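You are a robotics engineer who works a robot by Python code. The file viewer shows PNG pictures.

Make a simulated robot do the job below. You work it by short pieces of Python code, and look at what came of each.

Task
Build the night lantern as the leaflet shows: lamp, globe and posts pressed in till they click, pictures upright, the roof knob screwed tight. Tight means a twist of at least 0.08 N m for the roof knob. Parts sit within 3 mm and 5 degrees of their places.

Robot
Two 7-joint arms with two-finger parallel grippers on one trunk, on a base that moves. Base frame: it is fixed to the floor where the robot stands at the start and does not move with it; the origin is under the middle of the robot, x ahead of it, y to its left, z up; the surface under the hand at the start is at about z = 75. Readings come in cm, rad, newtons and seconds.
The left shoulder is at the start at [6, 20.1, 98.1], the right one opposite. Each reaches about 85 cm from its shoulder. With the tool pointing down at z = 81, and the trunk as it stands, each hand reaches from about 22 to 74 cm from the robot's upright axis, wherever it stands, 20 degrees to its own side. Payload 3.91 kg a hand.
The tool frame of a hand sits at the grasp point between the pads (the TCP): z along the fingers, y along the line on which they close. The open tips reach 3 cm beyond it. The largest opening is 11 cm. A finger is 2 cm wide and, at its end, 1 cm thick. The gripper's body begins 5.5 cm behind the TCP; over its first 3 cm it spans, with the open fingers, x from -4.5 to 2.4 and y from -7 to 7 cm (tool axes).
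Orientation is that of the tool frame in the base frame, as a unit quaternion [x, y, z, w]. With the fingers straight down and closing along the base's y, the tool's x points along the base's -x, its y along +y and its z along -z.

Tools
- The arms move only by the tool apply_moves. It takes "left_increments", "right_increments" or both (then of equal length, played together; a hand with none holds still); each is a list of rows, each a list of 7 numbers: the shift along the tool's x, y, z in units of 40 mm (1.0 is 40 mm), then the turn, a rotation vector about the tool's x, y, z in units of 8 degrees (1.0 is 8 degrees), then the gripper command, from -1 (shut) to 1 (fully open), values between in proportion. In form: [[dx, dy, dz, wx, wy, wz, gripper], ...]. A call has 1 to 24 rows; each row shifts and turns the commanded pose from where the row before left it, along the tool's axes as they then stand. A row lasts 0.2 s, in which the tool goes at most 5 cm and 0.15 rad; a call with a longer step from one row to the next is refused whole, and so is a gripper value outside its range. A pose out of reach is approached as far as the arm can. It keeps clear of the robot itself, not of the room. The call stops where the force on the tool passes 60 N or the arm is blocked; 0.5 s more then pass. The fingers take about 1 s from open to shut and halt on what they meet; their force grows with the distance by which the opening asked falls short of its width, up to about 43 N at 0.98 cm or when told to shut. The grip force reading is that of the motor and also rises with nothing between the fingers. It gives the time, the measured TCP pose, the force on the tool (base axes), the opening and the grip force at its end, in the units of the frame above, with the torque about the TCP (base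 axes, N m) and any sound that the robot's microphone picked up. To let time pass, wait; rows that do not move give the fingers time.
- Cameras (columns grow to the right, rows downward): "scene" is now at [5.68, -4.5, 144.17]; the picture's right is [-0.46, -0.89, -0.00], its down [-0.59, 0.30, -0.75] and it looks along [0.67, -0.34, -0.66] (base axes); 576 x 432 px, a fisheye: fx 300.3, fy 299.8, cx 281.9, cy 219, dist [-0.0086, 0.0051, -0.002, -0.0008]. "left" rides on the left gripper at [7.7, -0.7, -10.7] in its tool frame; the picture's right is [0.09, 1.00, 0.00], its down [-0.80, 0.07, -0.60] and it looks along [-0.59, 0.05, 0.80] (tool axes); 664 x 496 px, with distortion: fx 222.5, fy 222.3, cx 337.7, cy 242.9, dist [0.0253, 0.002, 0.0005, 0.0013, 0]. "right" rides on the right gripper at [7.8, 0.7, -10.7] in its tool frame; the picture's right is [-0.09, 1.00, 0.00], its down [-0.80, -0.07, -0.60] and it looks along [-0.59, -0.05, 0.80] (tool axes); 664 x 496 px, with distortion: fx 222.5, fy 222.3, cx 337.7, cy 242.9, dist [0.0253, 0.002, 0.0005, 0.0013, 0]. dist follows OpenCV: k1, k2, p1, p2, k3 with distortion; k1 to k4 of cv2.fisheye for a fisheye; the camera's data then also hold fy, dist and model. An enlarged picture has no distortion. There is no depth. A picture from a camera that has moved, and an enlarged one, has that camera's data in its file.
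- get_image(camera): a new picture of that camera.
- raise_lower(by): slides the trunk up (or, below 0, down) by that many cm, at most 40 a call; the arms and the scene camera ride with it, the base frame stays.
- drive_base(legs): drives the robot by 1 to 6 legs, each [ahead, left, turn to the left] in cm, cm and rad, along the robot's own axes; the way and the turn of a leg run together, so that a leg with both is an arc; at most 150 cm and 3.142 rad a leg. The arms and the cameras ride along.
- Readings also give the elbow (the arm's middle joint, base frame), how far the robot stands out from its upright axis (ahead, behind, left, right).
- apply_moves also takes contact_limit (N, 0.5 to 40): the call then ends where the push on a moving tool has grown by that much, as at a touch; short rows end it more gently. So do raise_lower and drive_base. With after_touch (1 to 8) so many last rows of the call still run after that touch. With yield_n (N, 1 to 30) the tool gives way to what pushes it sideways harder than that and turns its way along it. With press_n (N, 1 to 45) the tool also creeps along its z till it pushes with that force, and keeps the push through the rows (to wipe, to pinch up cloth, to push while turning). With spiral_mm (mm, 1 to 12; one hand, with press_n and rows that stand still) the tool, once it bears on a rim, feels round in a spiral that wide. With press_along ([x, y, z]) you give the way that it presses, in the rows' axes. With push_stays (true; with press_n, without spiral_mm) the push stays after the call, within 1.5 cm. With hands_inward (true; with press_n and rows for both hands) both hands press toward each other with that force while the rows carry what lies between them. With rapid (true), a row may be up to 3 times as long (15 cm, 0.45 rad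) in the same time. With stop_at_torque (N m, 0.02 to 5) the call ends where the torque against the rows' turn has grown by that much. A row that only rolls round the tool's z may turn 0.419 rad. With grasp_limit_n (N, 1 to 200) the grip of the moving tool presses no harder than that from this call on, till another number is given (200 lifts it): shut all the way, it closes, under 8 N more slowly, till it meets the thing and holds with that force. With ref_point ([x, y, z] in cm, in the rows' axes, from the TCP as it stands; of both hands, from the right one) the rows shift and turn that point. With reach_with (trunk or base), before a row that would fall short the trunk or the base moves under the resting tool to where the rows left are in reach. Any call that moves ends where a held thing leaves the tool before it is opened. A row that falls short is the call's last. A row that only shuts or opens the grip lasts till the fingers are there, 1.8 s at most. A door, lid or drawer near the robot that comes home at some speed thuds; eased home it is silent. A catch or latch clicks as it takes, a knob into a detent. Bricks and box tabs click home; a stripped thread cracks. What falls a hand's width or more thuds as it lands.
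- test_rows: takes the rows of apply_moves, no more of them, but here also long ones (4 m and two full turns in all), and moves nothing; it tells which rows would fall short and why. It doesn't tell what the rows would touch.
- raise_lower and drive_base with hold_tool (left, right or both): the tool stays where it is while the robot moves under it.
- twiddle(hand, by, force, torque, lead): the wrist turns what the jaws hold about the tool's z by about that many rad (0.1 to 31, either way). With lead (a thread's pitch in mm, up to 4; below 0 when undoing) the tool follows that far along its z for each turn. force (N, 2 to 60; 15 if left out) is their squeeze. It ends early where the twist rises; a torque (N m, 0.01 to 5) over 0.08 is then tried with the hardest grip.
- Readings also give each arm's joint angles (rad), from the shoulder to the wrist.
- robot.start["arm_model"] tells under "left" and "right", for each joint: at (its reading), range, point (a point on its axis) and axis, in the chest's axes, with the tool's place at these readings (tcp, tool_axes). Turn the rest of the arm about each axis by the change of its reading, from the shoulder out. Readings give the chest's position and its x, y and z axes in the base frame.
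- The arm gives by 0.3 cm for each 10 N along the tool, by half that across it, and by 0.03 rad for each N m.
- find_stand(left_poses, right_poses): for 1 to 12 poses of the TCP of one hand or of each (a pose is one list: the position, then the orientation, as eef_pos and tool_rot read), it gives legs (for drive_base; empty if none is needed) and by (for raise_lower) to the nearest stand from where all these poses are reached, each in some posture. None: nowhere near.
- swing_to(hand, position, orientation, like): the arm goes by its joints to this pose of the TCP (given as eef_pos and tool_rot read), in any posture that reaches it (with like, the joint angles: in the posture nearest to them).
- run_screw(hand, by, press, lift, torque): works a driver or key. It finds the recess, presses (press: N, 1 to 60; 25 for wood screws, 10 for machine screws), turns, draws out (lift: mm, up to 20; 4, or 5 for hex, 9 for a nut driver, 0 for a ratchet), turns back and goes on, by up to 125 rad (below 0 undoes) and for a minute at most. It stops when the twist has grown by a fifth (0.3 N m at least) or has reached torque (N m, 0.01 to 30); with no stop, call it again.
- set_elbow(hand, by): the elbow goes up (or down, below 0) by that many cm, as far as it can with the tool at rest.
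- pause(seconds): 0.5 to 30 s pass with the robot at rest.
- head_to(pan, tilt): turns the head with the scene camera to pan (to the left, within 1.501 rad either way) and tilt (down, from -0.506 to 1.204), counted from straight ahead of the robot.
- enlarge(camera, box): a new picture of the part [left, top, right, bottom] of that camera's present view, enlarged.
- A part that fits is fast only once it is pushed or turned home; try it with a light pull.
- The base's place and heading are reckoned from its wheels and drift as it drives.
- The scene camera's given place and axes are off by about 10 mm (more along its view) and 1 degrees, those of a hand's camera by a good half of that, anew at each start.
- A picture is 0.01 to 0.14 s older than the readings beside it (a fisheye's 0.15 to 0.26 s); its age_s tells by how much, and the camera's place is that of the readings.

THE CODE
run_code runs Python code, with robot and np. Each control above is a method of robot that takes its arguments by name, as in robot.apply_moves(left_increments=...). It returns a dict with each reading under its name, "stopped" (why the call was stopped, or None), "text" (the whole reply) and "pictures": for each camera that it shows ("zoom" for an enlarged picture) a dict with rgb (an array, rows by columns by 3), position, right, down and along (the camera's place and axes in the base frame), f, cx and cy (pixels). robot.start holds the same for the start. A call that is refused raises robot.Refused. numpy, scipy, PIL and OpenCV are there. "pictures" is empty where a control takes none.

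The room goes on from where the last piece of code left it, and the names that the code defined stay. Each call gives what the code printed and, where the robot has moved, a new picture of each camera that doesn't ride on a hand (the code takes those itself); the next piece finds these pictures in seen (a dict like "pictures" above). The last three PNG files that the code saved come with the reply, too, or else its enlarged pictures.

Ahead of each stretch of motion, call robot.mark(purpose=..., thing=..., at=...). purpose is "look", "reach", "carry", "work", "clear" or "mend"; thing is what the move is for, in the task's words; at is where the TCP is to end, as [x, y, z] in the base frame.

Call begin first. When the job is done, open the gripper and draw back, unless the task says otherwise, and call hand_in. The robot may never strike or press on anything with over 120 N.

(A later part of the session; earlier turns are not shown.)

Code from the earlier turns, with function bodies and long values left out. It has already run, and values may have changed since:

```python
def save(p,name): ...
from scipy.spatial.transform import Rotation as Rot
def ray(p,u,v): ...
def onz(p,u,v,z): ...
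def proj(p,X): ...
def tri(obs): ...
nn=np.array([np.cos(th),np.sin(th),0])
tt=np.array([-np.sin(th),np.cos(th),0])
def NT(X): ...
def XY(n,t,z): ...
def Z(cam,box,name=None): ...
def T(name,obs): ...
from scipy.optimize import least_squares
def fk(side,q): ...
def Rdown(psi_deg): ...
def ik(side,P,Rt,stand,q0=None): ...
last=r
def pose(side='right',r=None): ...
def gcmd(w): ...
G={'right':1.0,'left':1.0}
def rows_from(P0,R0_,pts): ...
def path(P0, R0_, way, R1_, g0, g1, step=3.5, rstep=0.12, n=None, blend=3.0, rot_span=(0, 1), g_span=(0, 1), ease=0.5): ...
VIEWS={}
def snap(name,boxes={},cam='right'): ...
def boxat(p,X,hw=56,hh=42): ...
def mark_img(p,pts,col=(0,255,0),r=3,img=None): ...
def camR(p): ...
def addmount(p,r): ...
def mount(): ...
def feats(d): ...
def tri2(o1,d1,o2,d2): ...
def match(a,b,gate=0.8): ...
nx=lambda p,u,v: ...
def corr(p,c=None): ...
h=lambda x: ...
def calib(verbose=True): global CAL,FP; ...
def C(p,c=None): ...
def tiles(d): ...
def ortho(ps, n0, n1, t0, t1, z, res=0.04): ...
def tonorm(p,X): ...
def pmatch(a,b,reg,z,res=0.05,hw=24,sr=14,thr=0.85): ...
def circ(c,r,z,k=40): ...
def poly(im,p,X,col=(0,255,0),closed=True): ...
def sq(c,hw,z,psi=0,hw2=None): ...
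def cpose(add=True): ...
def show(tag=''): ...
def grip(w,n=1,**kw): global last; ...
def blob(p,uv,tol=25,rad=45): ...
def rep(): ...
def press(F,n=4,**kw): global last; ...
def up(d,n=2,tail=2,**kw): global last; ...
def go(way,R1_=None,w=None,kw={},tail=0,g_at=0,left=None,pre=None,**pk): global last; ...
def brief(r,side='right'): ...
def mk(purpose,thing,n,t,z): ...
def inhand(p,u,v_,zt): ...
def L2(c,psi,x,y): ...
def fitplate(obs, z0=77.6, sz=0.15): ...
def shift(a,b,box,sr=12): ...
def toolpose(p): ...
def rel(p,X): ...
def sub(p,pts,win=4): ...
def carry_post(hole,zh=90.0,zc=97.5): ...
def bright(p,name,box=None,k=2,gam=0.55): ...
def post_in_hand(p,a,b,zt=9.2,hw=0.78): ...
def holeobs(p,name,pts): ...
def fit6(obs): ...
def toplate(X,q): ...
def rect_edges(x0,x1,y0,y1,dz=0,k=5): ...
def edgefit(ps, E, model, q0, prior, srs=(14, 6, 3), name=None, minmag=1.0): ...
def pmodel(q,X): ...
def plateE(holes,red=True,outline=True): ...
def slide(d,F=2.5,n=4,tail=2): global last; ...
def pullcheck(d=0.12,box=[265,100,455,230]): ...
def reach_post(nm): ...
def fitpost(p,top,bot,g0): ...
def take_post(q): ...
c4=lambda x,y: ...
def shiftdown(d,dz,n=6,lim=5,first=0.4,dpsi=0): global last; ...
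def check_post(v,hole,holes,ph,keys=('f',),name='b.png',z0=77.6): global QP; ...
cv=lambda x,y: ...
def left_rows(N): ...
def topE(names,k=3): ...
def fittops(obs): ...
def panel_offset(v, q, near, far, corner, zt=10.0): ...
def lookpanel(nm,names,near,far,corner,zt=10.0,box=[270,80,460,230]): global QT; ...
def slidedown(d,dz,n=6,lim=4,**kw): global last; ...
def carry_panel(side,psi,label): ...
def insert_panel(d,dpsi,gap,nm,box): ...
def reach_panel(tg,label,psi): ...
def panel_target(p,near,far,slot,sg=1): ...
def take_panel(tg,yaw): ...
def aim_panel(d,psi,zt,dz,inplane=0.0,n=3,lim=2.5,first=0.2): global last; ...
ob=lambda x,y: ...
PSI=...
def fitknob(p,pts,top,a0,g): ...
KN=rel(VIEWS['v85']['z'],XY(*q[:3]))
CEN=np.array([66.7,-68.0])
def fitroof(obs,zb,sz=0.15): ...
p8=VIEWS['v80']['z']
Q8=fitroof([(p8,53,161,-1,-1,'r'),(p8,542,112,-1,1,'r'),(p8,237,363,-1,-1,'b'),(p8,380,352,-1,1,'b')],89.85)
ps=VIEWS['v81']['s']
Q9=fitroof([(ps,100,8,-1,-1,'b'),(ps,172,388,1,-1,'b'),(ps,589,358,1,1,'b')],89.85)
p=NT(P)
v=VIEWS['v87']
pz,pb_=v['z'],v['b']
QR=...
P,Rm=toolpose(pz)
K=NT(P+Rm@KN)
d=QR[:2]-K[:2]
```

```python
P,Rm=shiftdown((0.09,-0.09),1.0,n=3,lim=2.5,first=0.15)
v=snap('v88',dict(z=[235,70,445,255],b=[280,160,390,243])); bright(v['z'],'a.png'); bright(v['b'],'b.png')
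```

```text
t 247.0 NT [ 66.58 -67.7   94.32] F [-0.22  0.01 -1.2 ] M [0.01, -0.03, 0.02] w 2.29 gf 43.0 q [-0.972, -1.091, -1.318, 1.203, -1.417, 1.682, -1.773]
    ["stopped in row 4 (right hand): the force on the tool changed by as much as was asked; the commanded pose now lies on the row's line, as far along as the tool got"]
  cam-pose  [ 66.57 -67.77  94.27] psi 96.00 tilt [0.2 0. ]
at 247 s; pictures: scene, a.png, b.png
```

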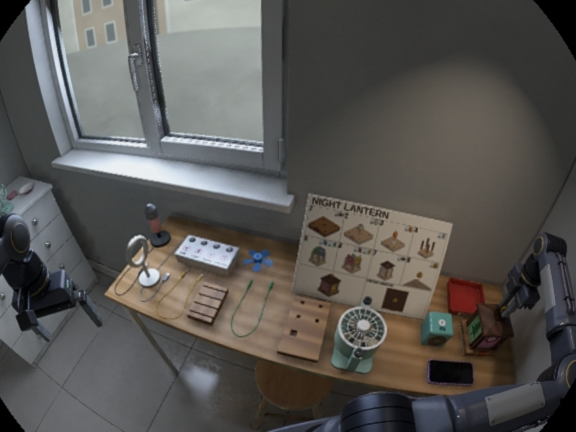

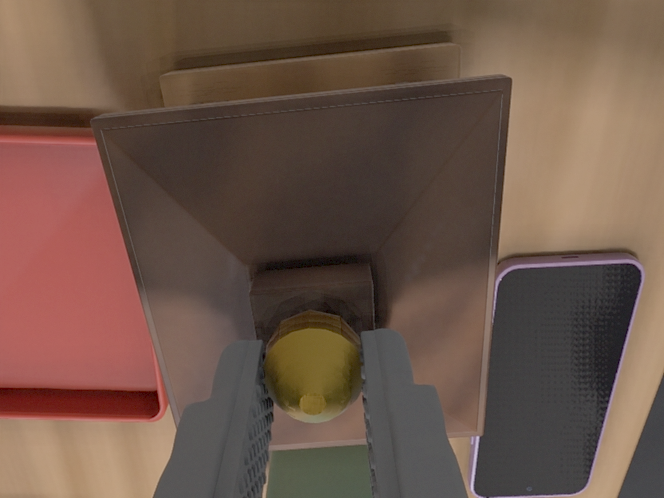

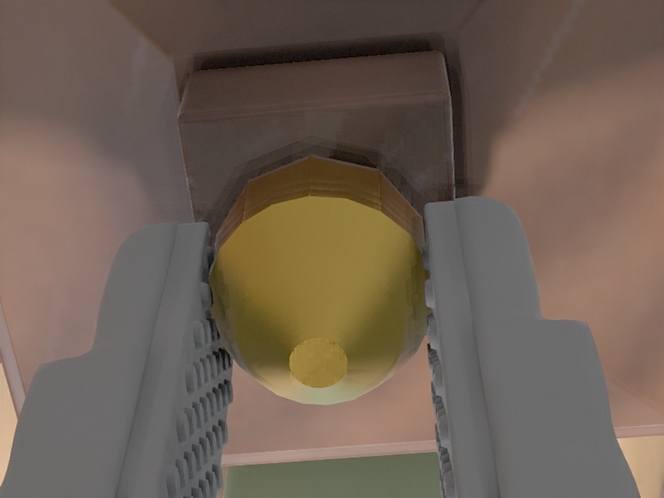

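```python
v=VIEWS['v88']; pz,pb_=v['z'],v['b']
QR=fitroof([(pz,90,120,1,-1,'r'),(pz,513,77,-1,-1,'r'),(pz,484,436,-1,1,'r'),(pb_,178,120,1,-1,'b'),(pb_,451,92,-1,-1,'b')],89.85)
P,Rm=toolpose(pz); K=NT(P+Rm@KN); d=QR[:2]-K[:2]; print('knob bottom',K,'offset',d,'gap',K[2]-QR[3]-0.9)
```

```text
roof [ 66.61 -67.86   6.31  89.95  -0.     0.02] [-0.67  1.04  0.76  0.47 -0.08 -0.41  0.21 -1.83 -0.27  0.54  0.67 -0.    0.08]
knob bottom [ 66.65 -67.95  90.85] offset [-0.04  0.09] gap 0.0012868597520337977
at 247 s; pictures: none, as the robot has not moved
```

```python
mk('work','roof knob',66.55,-67.7,93.4)
P,Rm=slide((-0.04,0.08),F=3,n=2,tail=2)
v=snap('v89',dict(z=[235,70,445,255],b=[280,160,390,243]))
print('block',shift(VIEWS['v88']['b'],v['b'],(160,30,470,130),sr=25),'knob',shift(VIEWS['v88']['b'],v['b'],(250,160,390,220)))
```

```text
t 248.3 NT [ 66.56 -67.81  93.7 ] F [-0.07  0.41  0.1 ] M [0.0, -0.01, 0.02] w 2.29 gf 42.9 q [-0.977, -1.094, -1.328, 1.204, -1.421, 1.682, -1.77]
  cam-pose  [ 66.54 -67.63  93.7 ] psi 96.08 tilt [-0.3  -0.03]
block (array([-0.9 ,  5.55]), np.float32(0.9444744)) knob (array([ 0.01, -0.02]), np.float32(0.9945118))
at 248 s; pictures: scene, 801_zoom.png, 802_zoom.png
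```

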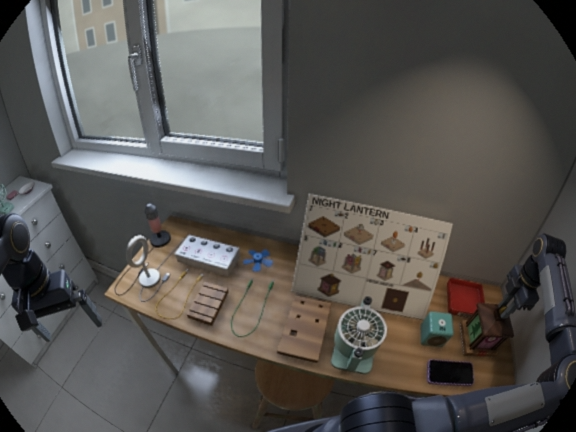

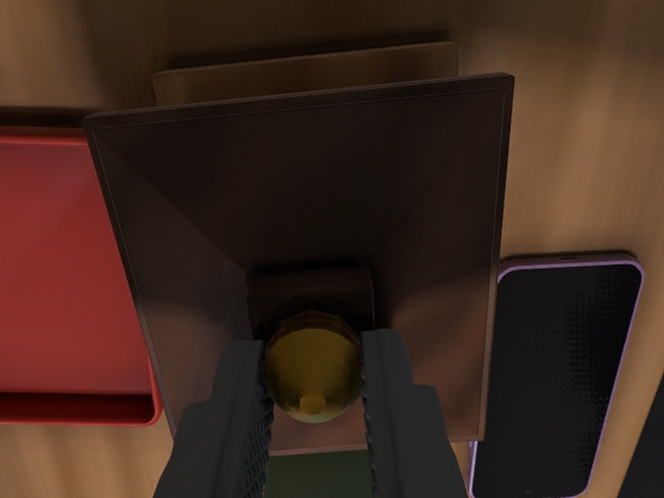

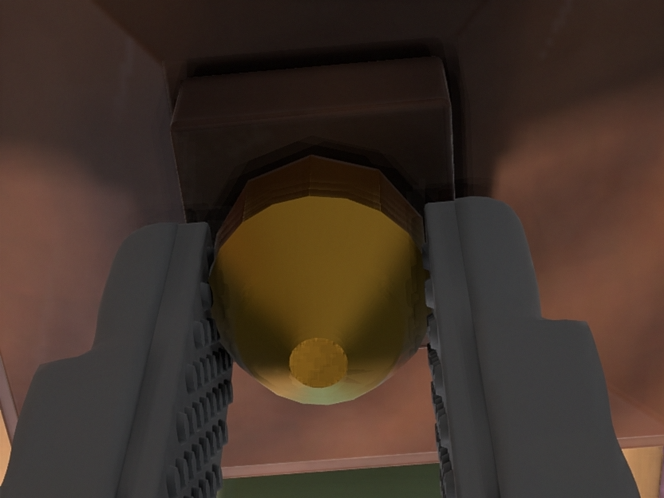

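```python
def turn(total,per,**kw):
    global last
    n=int(np.ceil(total/per)); rows=[[0,0,0,0,0,float(total/n/np.radians(8)),G['right']]]*n
    last=robot.apply_moves(right_increments=rows,**kw); brief(last); print(last['text'].split('right joints')[1].split('\n')[0],'elbow',NT(last['right_elbow'])); return show()
try:
    turn(np.pi,0.27,press_n=3,ref_point=[0.18,0,3.4],stop_at_torque=0.12)
except robot.Refused as e:
    print('refused',e); turn(np.pi,0.14,press_n=3,ref_point=[0.18,0,3.4],stop_at_torque=0.12)
v=snap('v90',dict(z=[235,70,445,255],b=[280,160,390,243])); bright(v['z'],'a.png'); bright(v['b'],'b.png')
```

```text
t 251.2 NT [ 66.55 -68.18  93.53] F [-0.79 -1.44  0.7 ] M [-0.01, -0.07, 0.03] w 2.29 gf 42.9 q [-0.953, -0.911, -1.613, 1.194, -1.141, 1.482, 1.304]
 allow a turn about the tool's z of: [1.745, -4.363] elbow [ 35.61 -63.14 117.02]
  cam-pose  [ 66.58 -68.2   93.53] psi -84.08 tilt [-0.11 -0.07]
at 251 s; pictures: scene, a.png, b.png
```

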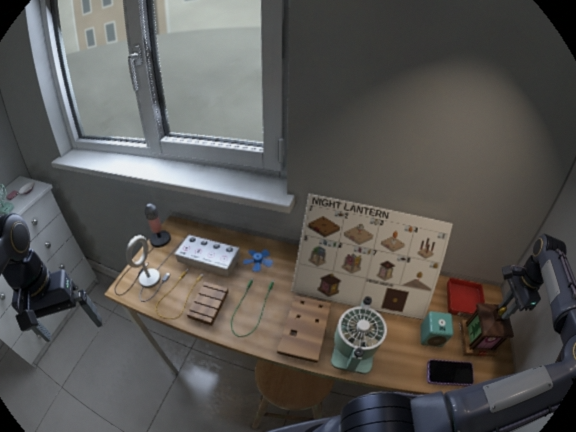

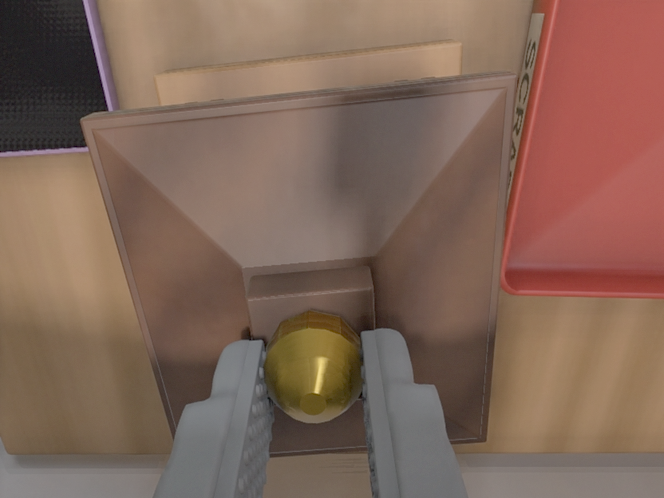

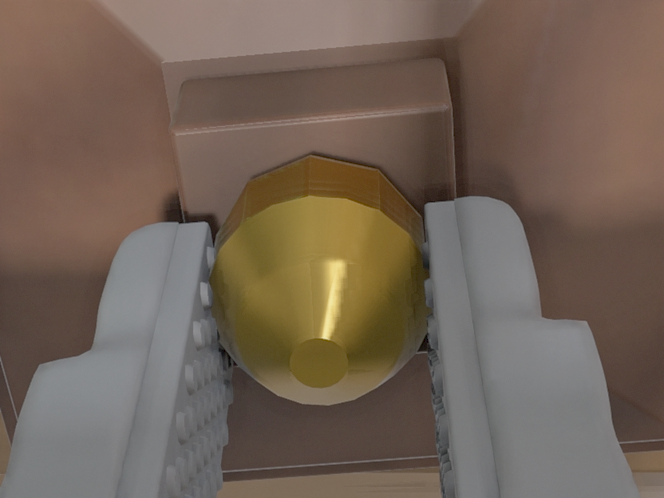

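```python
g=gcmd(3.3); tot=np.radians(216)
rows=[[0,0,0,0,0,0,g],[0.2/4,0,0,0,0,-0.12/np.radians(8),g]]+[[0,0,0,0,0,-(tot-0.12)/10/np.radians(8),g]]*10
last=robot.apply_moves(right_increments=rows); G['right']=g; brief(last); show(); print(last['text'].split('right joints')[1].split('\n')[0],'elbow',NT(last['right_elbow']))
v=snap('v91',dict(z=[235,70,445,255],b=[280,160,390,243])); bright(v['z'],'a.png'); bright(v['b'],'b.png')
```

```text
t 254.5 NT [ 66.53 -67.84  93.42] F [-0.13 -0.71  0.5 ] M [0.01, -0.02, -0.01] w 3.28 gf 0.2 q [-0.969, -1.089, -1.347, 1.203, -1.401, 1.658, -2.412]
  cam-pose  [ 66.27 -67.93  93.48] psi 132.41 tilt [0.04 0.21]
 allow a turn about the tool's z of: [5.585, -0.524] elbow [ 35.44 -64.75 111.11]
at 254 s; pictures: scene, a.png, b.png
```

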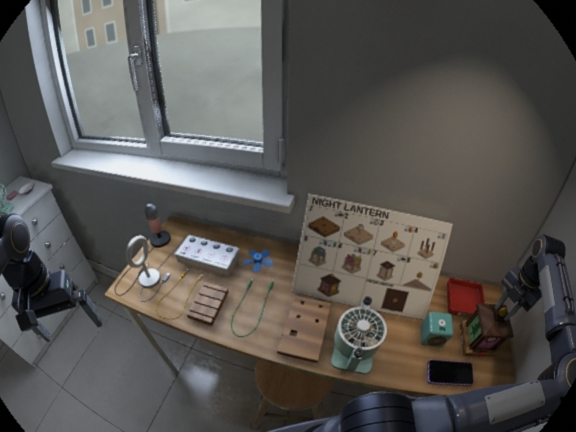

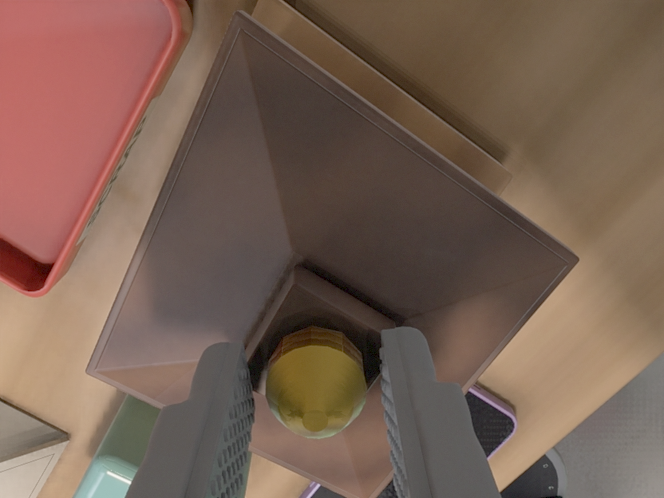

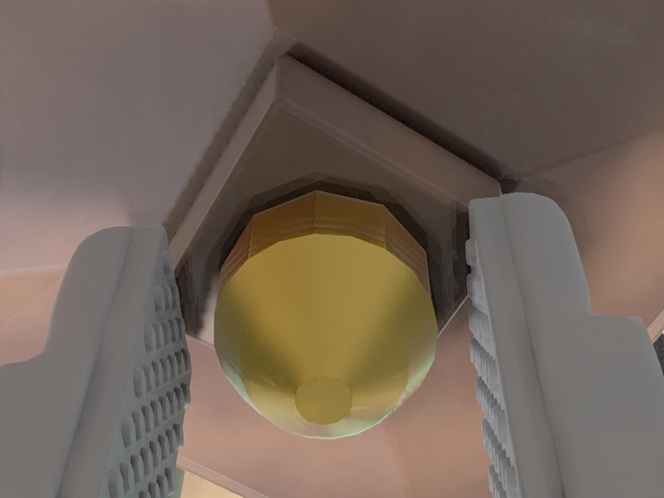

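```python
v=VIEWS['v91']; pz,pb_=v['z'],v['b']
QR=fitroof([(pz,237,10,1,-1,'r'),(pz,580,260,-1,-1,'r'),(pz,86,373,1,1,'r'),(pb_,278,103,1,-1,'b')],89.85)
print('block top in tool',rel(pz,XY(QR[0],QR[1],QR[3])))
def fitknob2(p,pts,top,a0,g):
    cp=C(p)
    def f(q): return np.r_[np.concatenate([proj(cp,XY(q[0]+1.262*np.cos(q[3]-i*2*np.pi/10),q[1]+1.262*np.sin(q[3]-i*2*np.pi/10),q[2]))[0]-a for i,a in enumerate(pts)]),proj(cp,XY(q[0],q[1],q[2]+2.35))[0]-top]
    s=least_squares(f,[*g,np.radians(a0)]); print('knob',s.x[:3],np.degrees(s.x[3]),s.fun,'in tool',rel(p,XY(*s.x[:3]))); return s.x
q=fitknob2(pb_,[(252,215),(317,190),(384,205),(427,254)],(324,399),205+143,(66.5,-67.9,90.1))
print('knob top, if on the stud axis:',[np.round(proj(C(pb_),XY(QR[0],QR[1],QR[3]+2.35+h_))[0]) for h_ in (0,0.2,0.4,0.6)])
p9=VIEWS['v90']; Q9=fitroof([(p9['z'],81,119,-1,1,'r'),(p9['z'],516,75,1,1,'r'),(p9['z'],487,441,1,-1,'r'),(p9['b'],172,135,-1,1,'b'),(p9['b'],452,107,1,1,'b')],89.85)
print('before: block top in tool',rel(p9['z'],XY(Q9[0],Q9[1],Q9[3])))
q=fitknob2(p9['b'],[(247,182),(311,156),(382,171),(424,220)],(318,362),205-73,(66.5,-67.9,90.1))
```

```text
roof [ 66.15 -67.77   6.22  89.85  -0.2   -0.29] [-0.75  1.28  0.98  0.64 -0.73 -0.19  0.52 -1.78 -0.01 -0.68 -0.95]
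block top in tool [-0.19 -0.01  3.63]
knob [ 66.22 -67.84  90.4 ] 348.1413198988957 [ 1.29 -0.27 -0.47  0.18  0.01  0.34  0.02 -0.96 -0.76  0.64] in tool [-0.09 -0.02  3.08]
knob top, if on the stud axis: [array([326., 380.]), array([325., 390.]), array([325., 400.]), array([325., 411.])]
roof [ 66.53 -68.06   6.32  89.74   0.27   0.14] [-1.11  2.74  2.3   0.68 -0.76  0.31 -0.43 -2.64 -0.29 -0.93 -0.74  0.91  0.46]
before: block top in tool [ 0.15 -0.03  3.79]
knob [ 66.51 -67.95  90.3 ] 131.8114923242516 [ 1.32 -1.01  0.81 -0.33 -2.22 -0.02 -0.7  -0.33  0.71  1.55] in tool [ 0.26 -0.04  3.23]
at 254 s; pictures: none, as the robot has not moved
```

```python
g=G['right']
last=robot.apply_moves(right_increments=[[-0.11/4,0,-0.25/4,0,0,0,g],[0,0,0,0,0,0,-1]],grasp_limit_n=20); G['right']=-1; brief(last); show()
va=snap('v92',dict(z=[235,70,445,255],b=[280,160,390,243])); z0=last['right_eef_pos'][2]
turn(np.radians(306),0.33,press_n=2.5,stop_at_torque=0.1)
v=snap('v93',dict(z=[235,70,445,255],b=[280,160,390,243])); bright(va['b'],'c.png'); bright(v['z'],'a.png'); bright(v['b'],'b.png')
```

```text
t 255.9 NT [ 66.51 -67.98  93.71] F [ 0.95 -0.68 -0.2 ] M [0.01, -0.04, 0.0] w 2.37 gf 16.2 q [-0.967, -1.084, -1.346, 1.203, -1.396, 1.663, -2.41]
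  cam-pose  [ 66.35 -67.99  93.76] psi 132.23 tilt [-0.1   0.41]
t 259.8 NT [ 66.43 -67.72  93.6 ] F [-0.9  -0.94  3.2 ] M [-0.03, 0.02, -0.01] w 2.37 gf 16.6 q [-1.012, -0.712, -1.972, 1.203, -0.808, 1.299, 2.756]
 allow a turn about the tool's z of: [0.349, -5.934] elbow [ 37.79 -59.41 122.82]
  cam-pose  [ 66.41 -67.82  93.67] psi -174.33 tilt [-0.15  0.18]
at 260 s; pictures: scene, c.png, a.png, b.png
```

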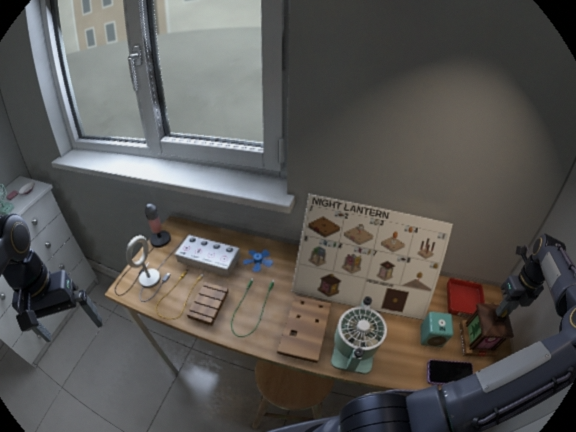

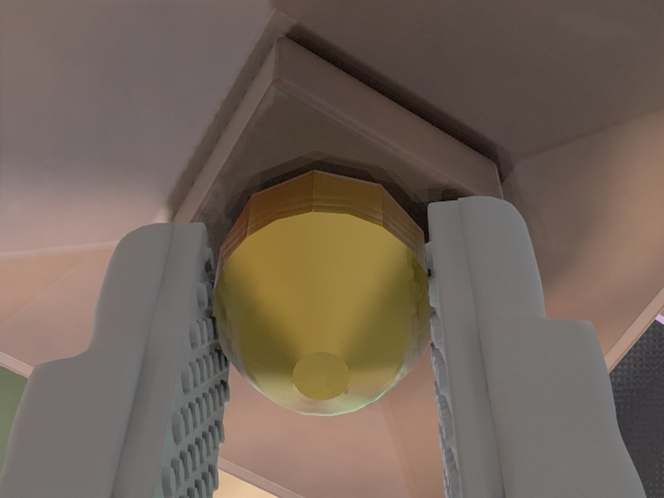

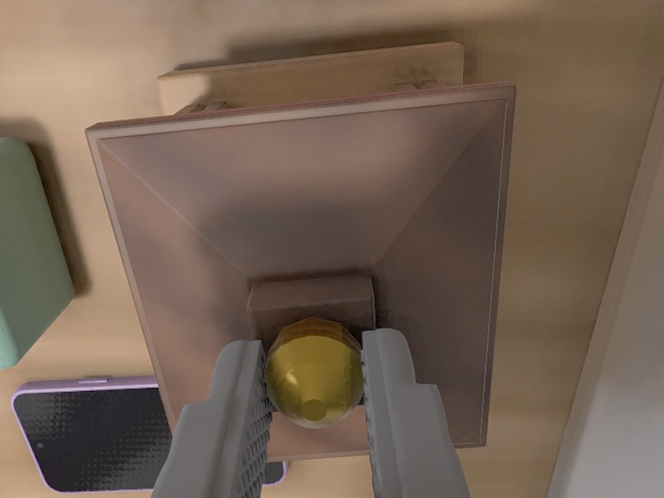

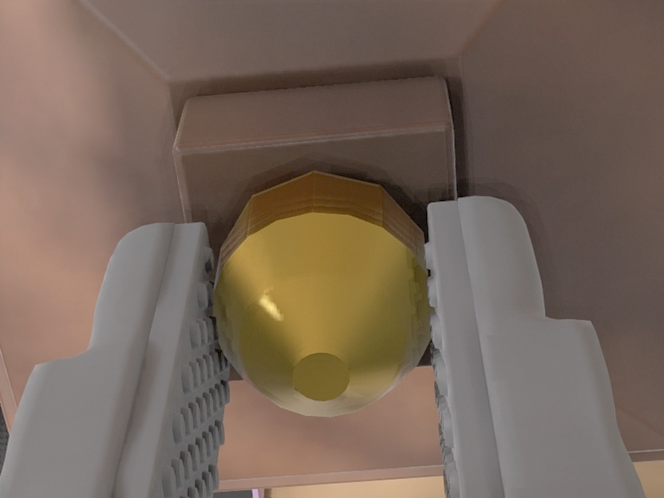

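```python
v=VIEWS['v93']; pz,pb_=v['z'],v['b']
QR=fitroof([(pz,84,130,1,1,'r'),(pz,517,85,1,-1,'r'),(pz,486,445,-1,-1,'r'),(pb_,172,152,1,1,'b'),(pb_,453,124,1,-1,'b')],89.85)
print('block top in tool',rel(pz,XY(QR[0],QR[1],QR[3])))
q=fitknob2(pb_,[(250,197),(315,171),(383,186),(426,235)],(321,377),205+197,(66.5,-67.9,90.1))
up(0.14,n=1,tail=0)
last=robot.twiddle(hand='right',by=28,force=15,torque=0.13,lead=1.0); print(last['text']); show()
v=snap('v94',dict(z=[235,70,445,255],b=[280,160,390,243])); bright(v['z'],'a.png'); bright(v['b'],'b.png')
```

```text
roof [ 66.32 -67.78   6.14  89.86   0.03  -0.39] [-1.03  1.18  0.46  0.6   0.21  0.8   1.04 -2.16 -0.63 -0.21  0.09  0.1  -1.29]
block top in tool [-0.08 -0.03  3.8 ]
knob [ 66.47 -67.78  90.42] 401.49729855379934 [ 1.69 -1.13 -0.29  0.06 -0.92  0.23 -0.87 -0.79  0.36  1.48] in tool [ 0.07 -0.02  3.24]
t 260.2 NT [ 66.47 -67.72  93.61] F [-0.17 -0.62 -0.4 ] M [-0.07, 0.06, 0.0] w 2.37 gf 16.7 q [-1.012, -0.71, -1.97, 1.203, -0.808, 1.3, 2.756]
  cam-pose  [ 66.5  -67.85  93.62] psi -174.13 tilt [-0.29  0.15]
time: 313.6
left_eef_pos: [30.96, 10.42, 108.82]
left_tool_rot: [-0.189, 0.982, 0.0, -0.001]
left_force: [0.3, 0.1, -0.6]
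left_mean force: [0.14, -0.26, 0.09]
left_moment: [-0.02, 0.0, -0.02]
left_gripper_width: 11.01
left_grip_force: 0.0
left_joint angles: [-0.386, 0.243, -0.206, 1.662, -0.305, 1.323, 0.272]
left_elbow: [0.87, 7.41, 136.86]
right_eef_pos: [34.1, -88.76, 93.57]
right_tool_rot: [0.222, 0.975, 0.002, -0.006]
right_force: [1.2, -0.6, -0.8]
right_mean force: [-0.12, 0.11, 0.02]
right_moment: [-0.01, 0.05, 0.02]
right_gripper_width: 3.74
right_grip_force: 0.1
right_joint angles: [-0.967, -0.859, -1.7, 1.194, -1.061, 1.442, -0.145]
right_elbow: [8.62, -71.41, 118.7]
trunk travel left (down, up): [-49.5, 9.5]
robot x, y, heading: [-1.33, -24.11, 0.385]
stands out: [47.3, 28.7, 35.0, 78.7]
chest position: [-0.97, -24.25, 105.03]
chest axes: [[0.9284, 0.3715, -0.0006], [-0.3715, 0.9284, 0.0012], [0.001, -0.0009, 1.0]]
head pan, tilt: [-0.475, 0.721]
fingers rolled: 10.367
strokes: 6
stopped: the twist at the wrist rose to the torque asked for
  cam-pose  [ 66.54 -67.92  93.57] psi -2.29 tilt [-0.87 -0.03]
at 314 s; pictures: scene, a.png, b.png
```

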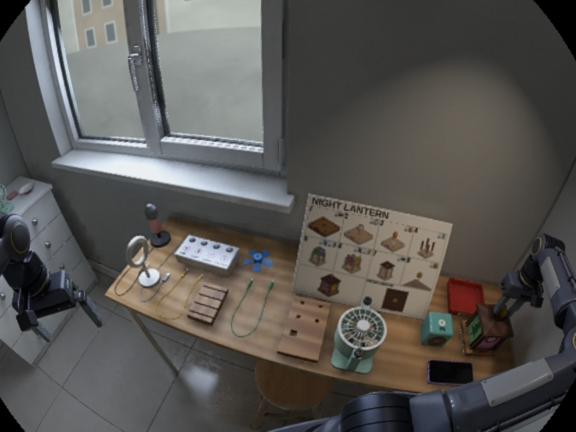

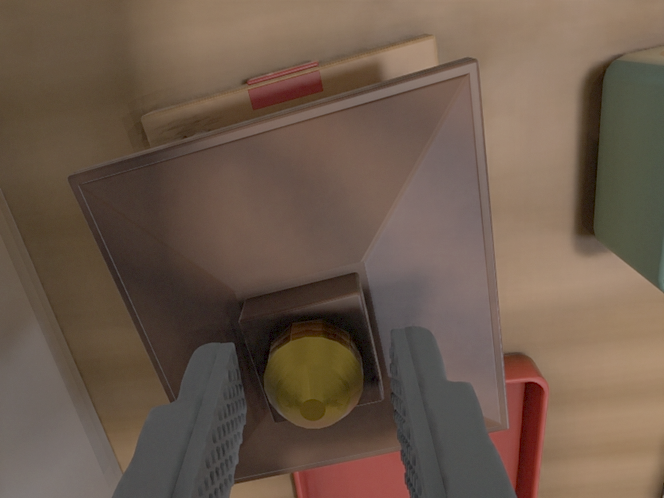

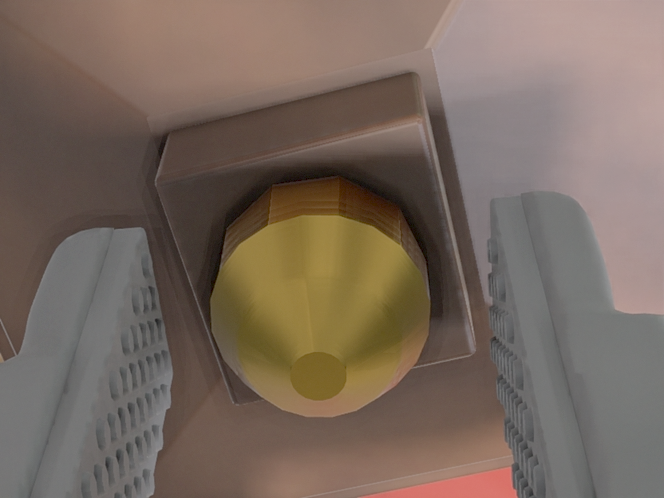

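```python
def knobgap(pb_,blk,verts,top,a0,name=None):
    cp=C(pb_)
    def f(q):
        o=[proj(cp,XY(*L2(q[:2],q[2],x*1.6,y*1.6),q[3]))[0]-[u,v_] for u,v_,x,y in blk]
        o+=[proj(cp,XY(q[0]+1.262*np.cos(q[5]-i*2*np.pi/10),q[1]+1.262*np.sin(q[5]-i*2*np.pi/10),q[3]+q[4]))[0]-a for i,a in enumerate(verts)]
        o+=[proj(cp,XY(q[0],q[1],q[3]+q[6]))[0]-top]
        return np.r_[np.concatenate(o),(q[3]-89.85)/0.1]
    s=least_squares(f,[66.5,-67.9,6.2,89.85,0.2,np.radians(a0),2.6]); print('block',s.x[:4],'gap under knob %.2f'%s.x[4],'top over block %.2f'%s.x[6],'rms %.1f'%s.fun.std()); return s.x
knobgap(VIEWS['v90']['b'],[(172,135,-1,1),(452,107,1,1)],[(247,182),(311,156),(382,171),(424,220)],(318,362),132)
knobgap(VIEWS['v93']['b'],[(172,152,1,1),(453,124,1,-1)],[(250,197),(315,171),(383,186),(426,235)],(321,377),402)
v=VIEWS['v94']; pz,pb_=v['z'],v['b']
knobgap(pb_,[(155,183,-1,-1),(427,118,-1,1),(476,355,1,1),(232,404,1,-1)],[(225,226),(273,186),(340,176),(400,207)],(318,376),235)
knobgap(pb_,[(155,183,-1,-1),(427,118,-1,1)],[(225,226),(273,186),(340,176),(400,207)],(318,376),235)
QR=fitroof([(pz,67,178,-1,-1,'r'),(pz,477,59,-1,1,'r'),(pz,509,429,1,1,'r'),(pb_,155,183,-1,-1,'b'),(pb_,427,118,-1,1,'b'),(pb_,476,355,1,1,'b')],89.85)
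QP=fitplate([(pz,248,90,-5.73,-1.39,0),(pz,319,71,-5.73,1.39,0),(pz,323,92,-5.02,1.39,0),(pz,253,110,-5.02,-1.39,0),(pz,140,119,-5.8,-5.8,0),(pz,436,37,-5.8,5.8,0)],77.5,0.08)
bright(Z('scene',[480,295,520,335]),'a.png',gam=0.6); bright(Z('right',[305,185,365,230]),'b.png',gam=0.45)
```

```text
block [ 66.53 -68.04   6.43  89.9 ] gap under knob 0.22 top over block 2.58 rms 1.6
block [ 66.39 -67.78   6.54  90.1 ] gap under knob 0.18 top over block 2.53 rms 1.3
block [ 66.64 -68.02   6.47  89.88] gap under knob 0.04 top over block 2.44 rms 1.4
block [ 66.61 -68.01   6.38  90.01] gap under knob -0.02 top over block 2.36 rms 1.2
roof [ 66.66 -68.01   7.    89.82  -0.08   0.19] [-0.95  1.31  1.6   0.97  0.4   0.15  0.39 -0.98 -1.65 -0.84  0.23 -0.6  -0.18 -0.28  0.62]
plate [ 66.67 -68.05   5.97  77.48] res [ 0.07  0.37 -0.14 -0.16  0.19  0.42  0.58  1.3  -0.49 -1.11 -0.19 -0.74 -0.21]
at 314 s; pictures: a.png, b.png
```

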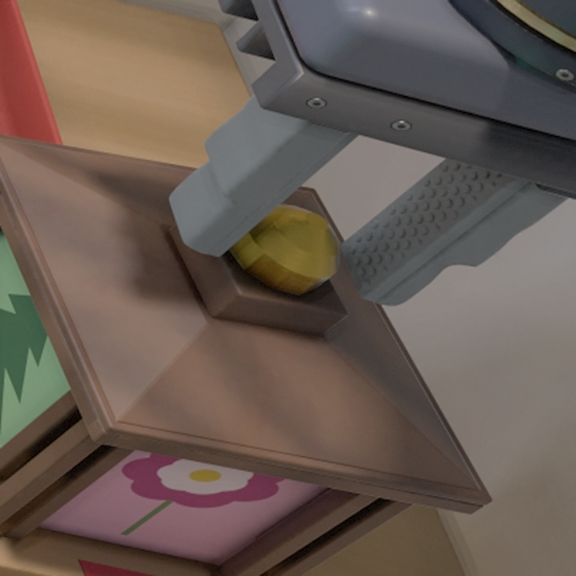

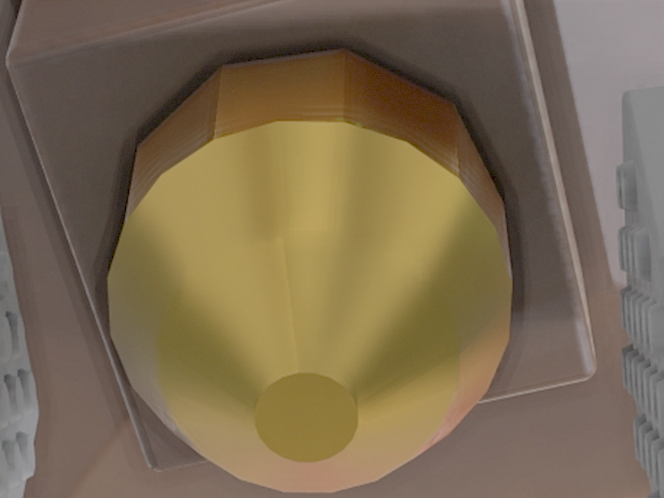

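```python
G['right']=gcmd(3.74)
P,Rm=cpose(); p=NT(P); mk('clear','roof knob',56,-64,104)
go([XY(p[0],p[1],100),XY(56,-64,104)],Rdown(0),w=11,g_at=1,step=3.5,blend=3)
v=snap('v95',{}); F=v['full']
pz=Z('right',boxat(C(F),XY(66.6,-68,84),80,60)); bright(pz,'a.png',gam=0.7)
bright(Z('scene',[452,288,524,364]),'b.png',gam=0.7)
save(Z('scene',[100,185,530,400]),'c.png')
```

```text
t 315.6 NT [ 56.01 -63.78 104.1 ] F [-0.38  0.38  0.4 ] M [0.01, -0.01, -0.01] w 10.99 gf 0.0 q [-0.391, -0.67, -1.276, 1.543, -0.85, 1.48, -0.182]
  cam-pose  [ 56.13 -63.75 104.06] psi -0.26 tilt [ 0.22 -0.05]
at 316 s; pictures: scene, a.png, b.png, c.png
```

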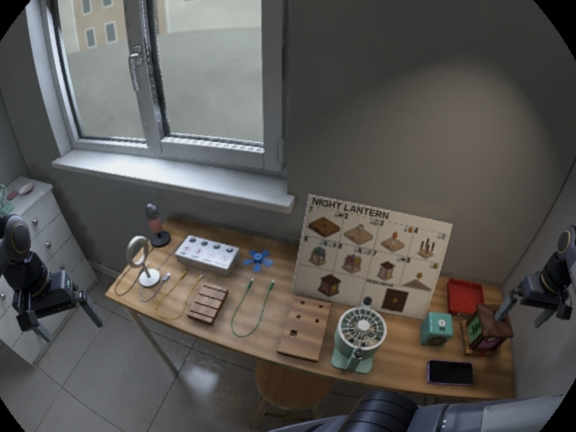

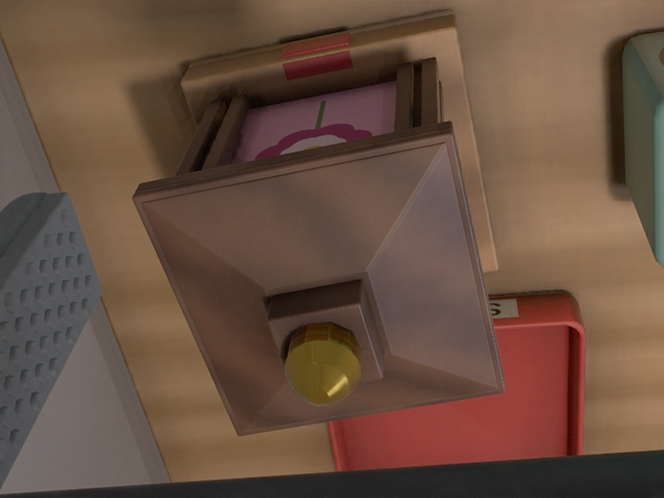

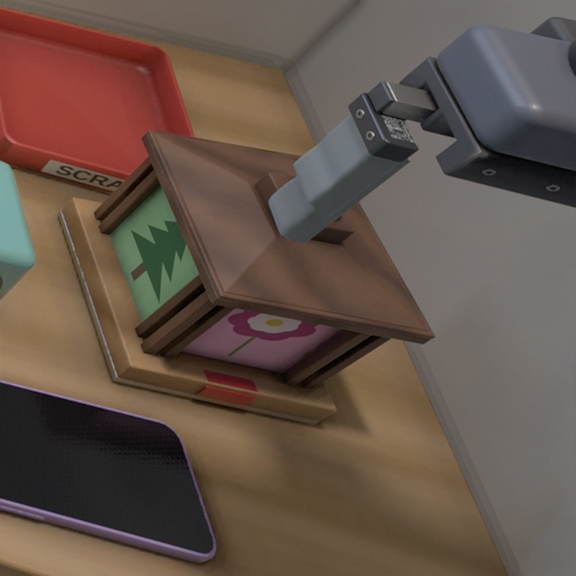

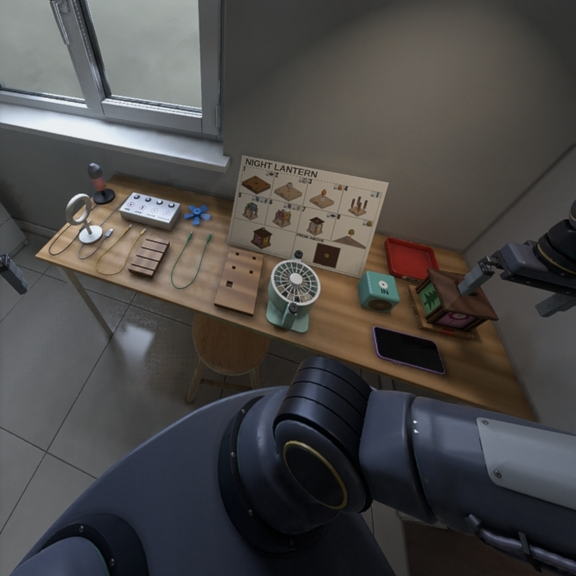

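Request:
hand_in()

```text
Handed in.
```

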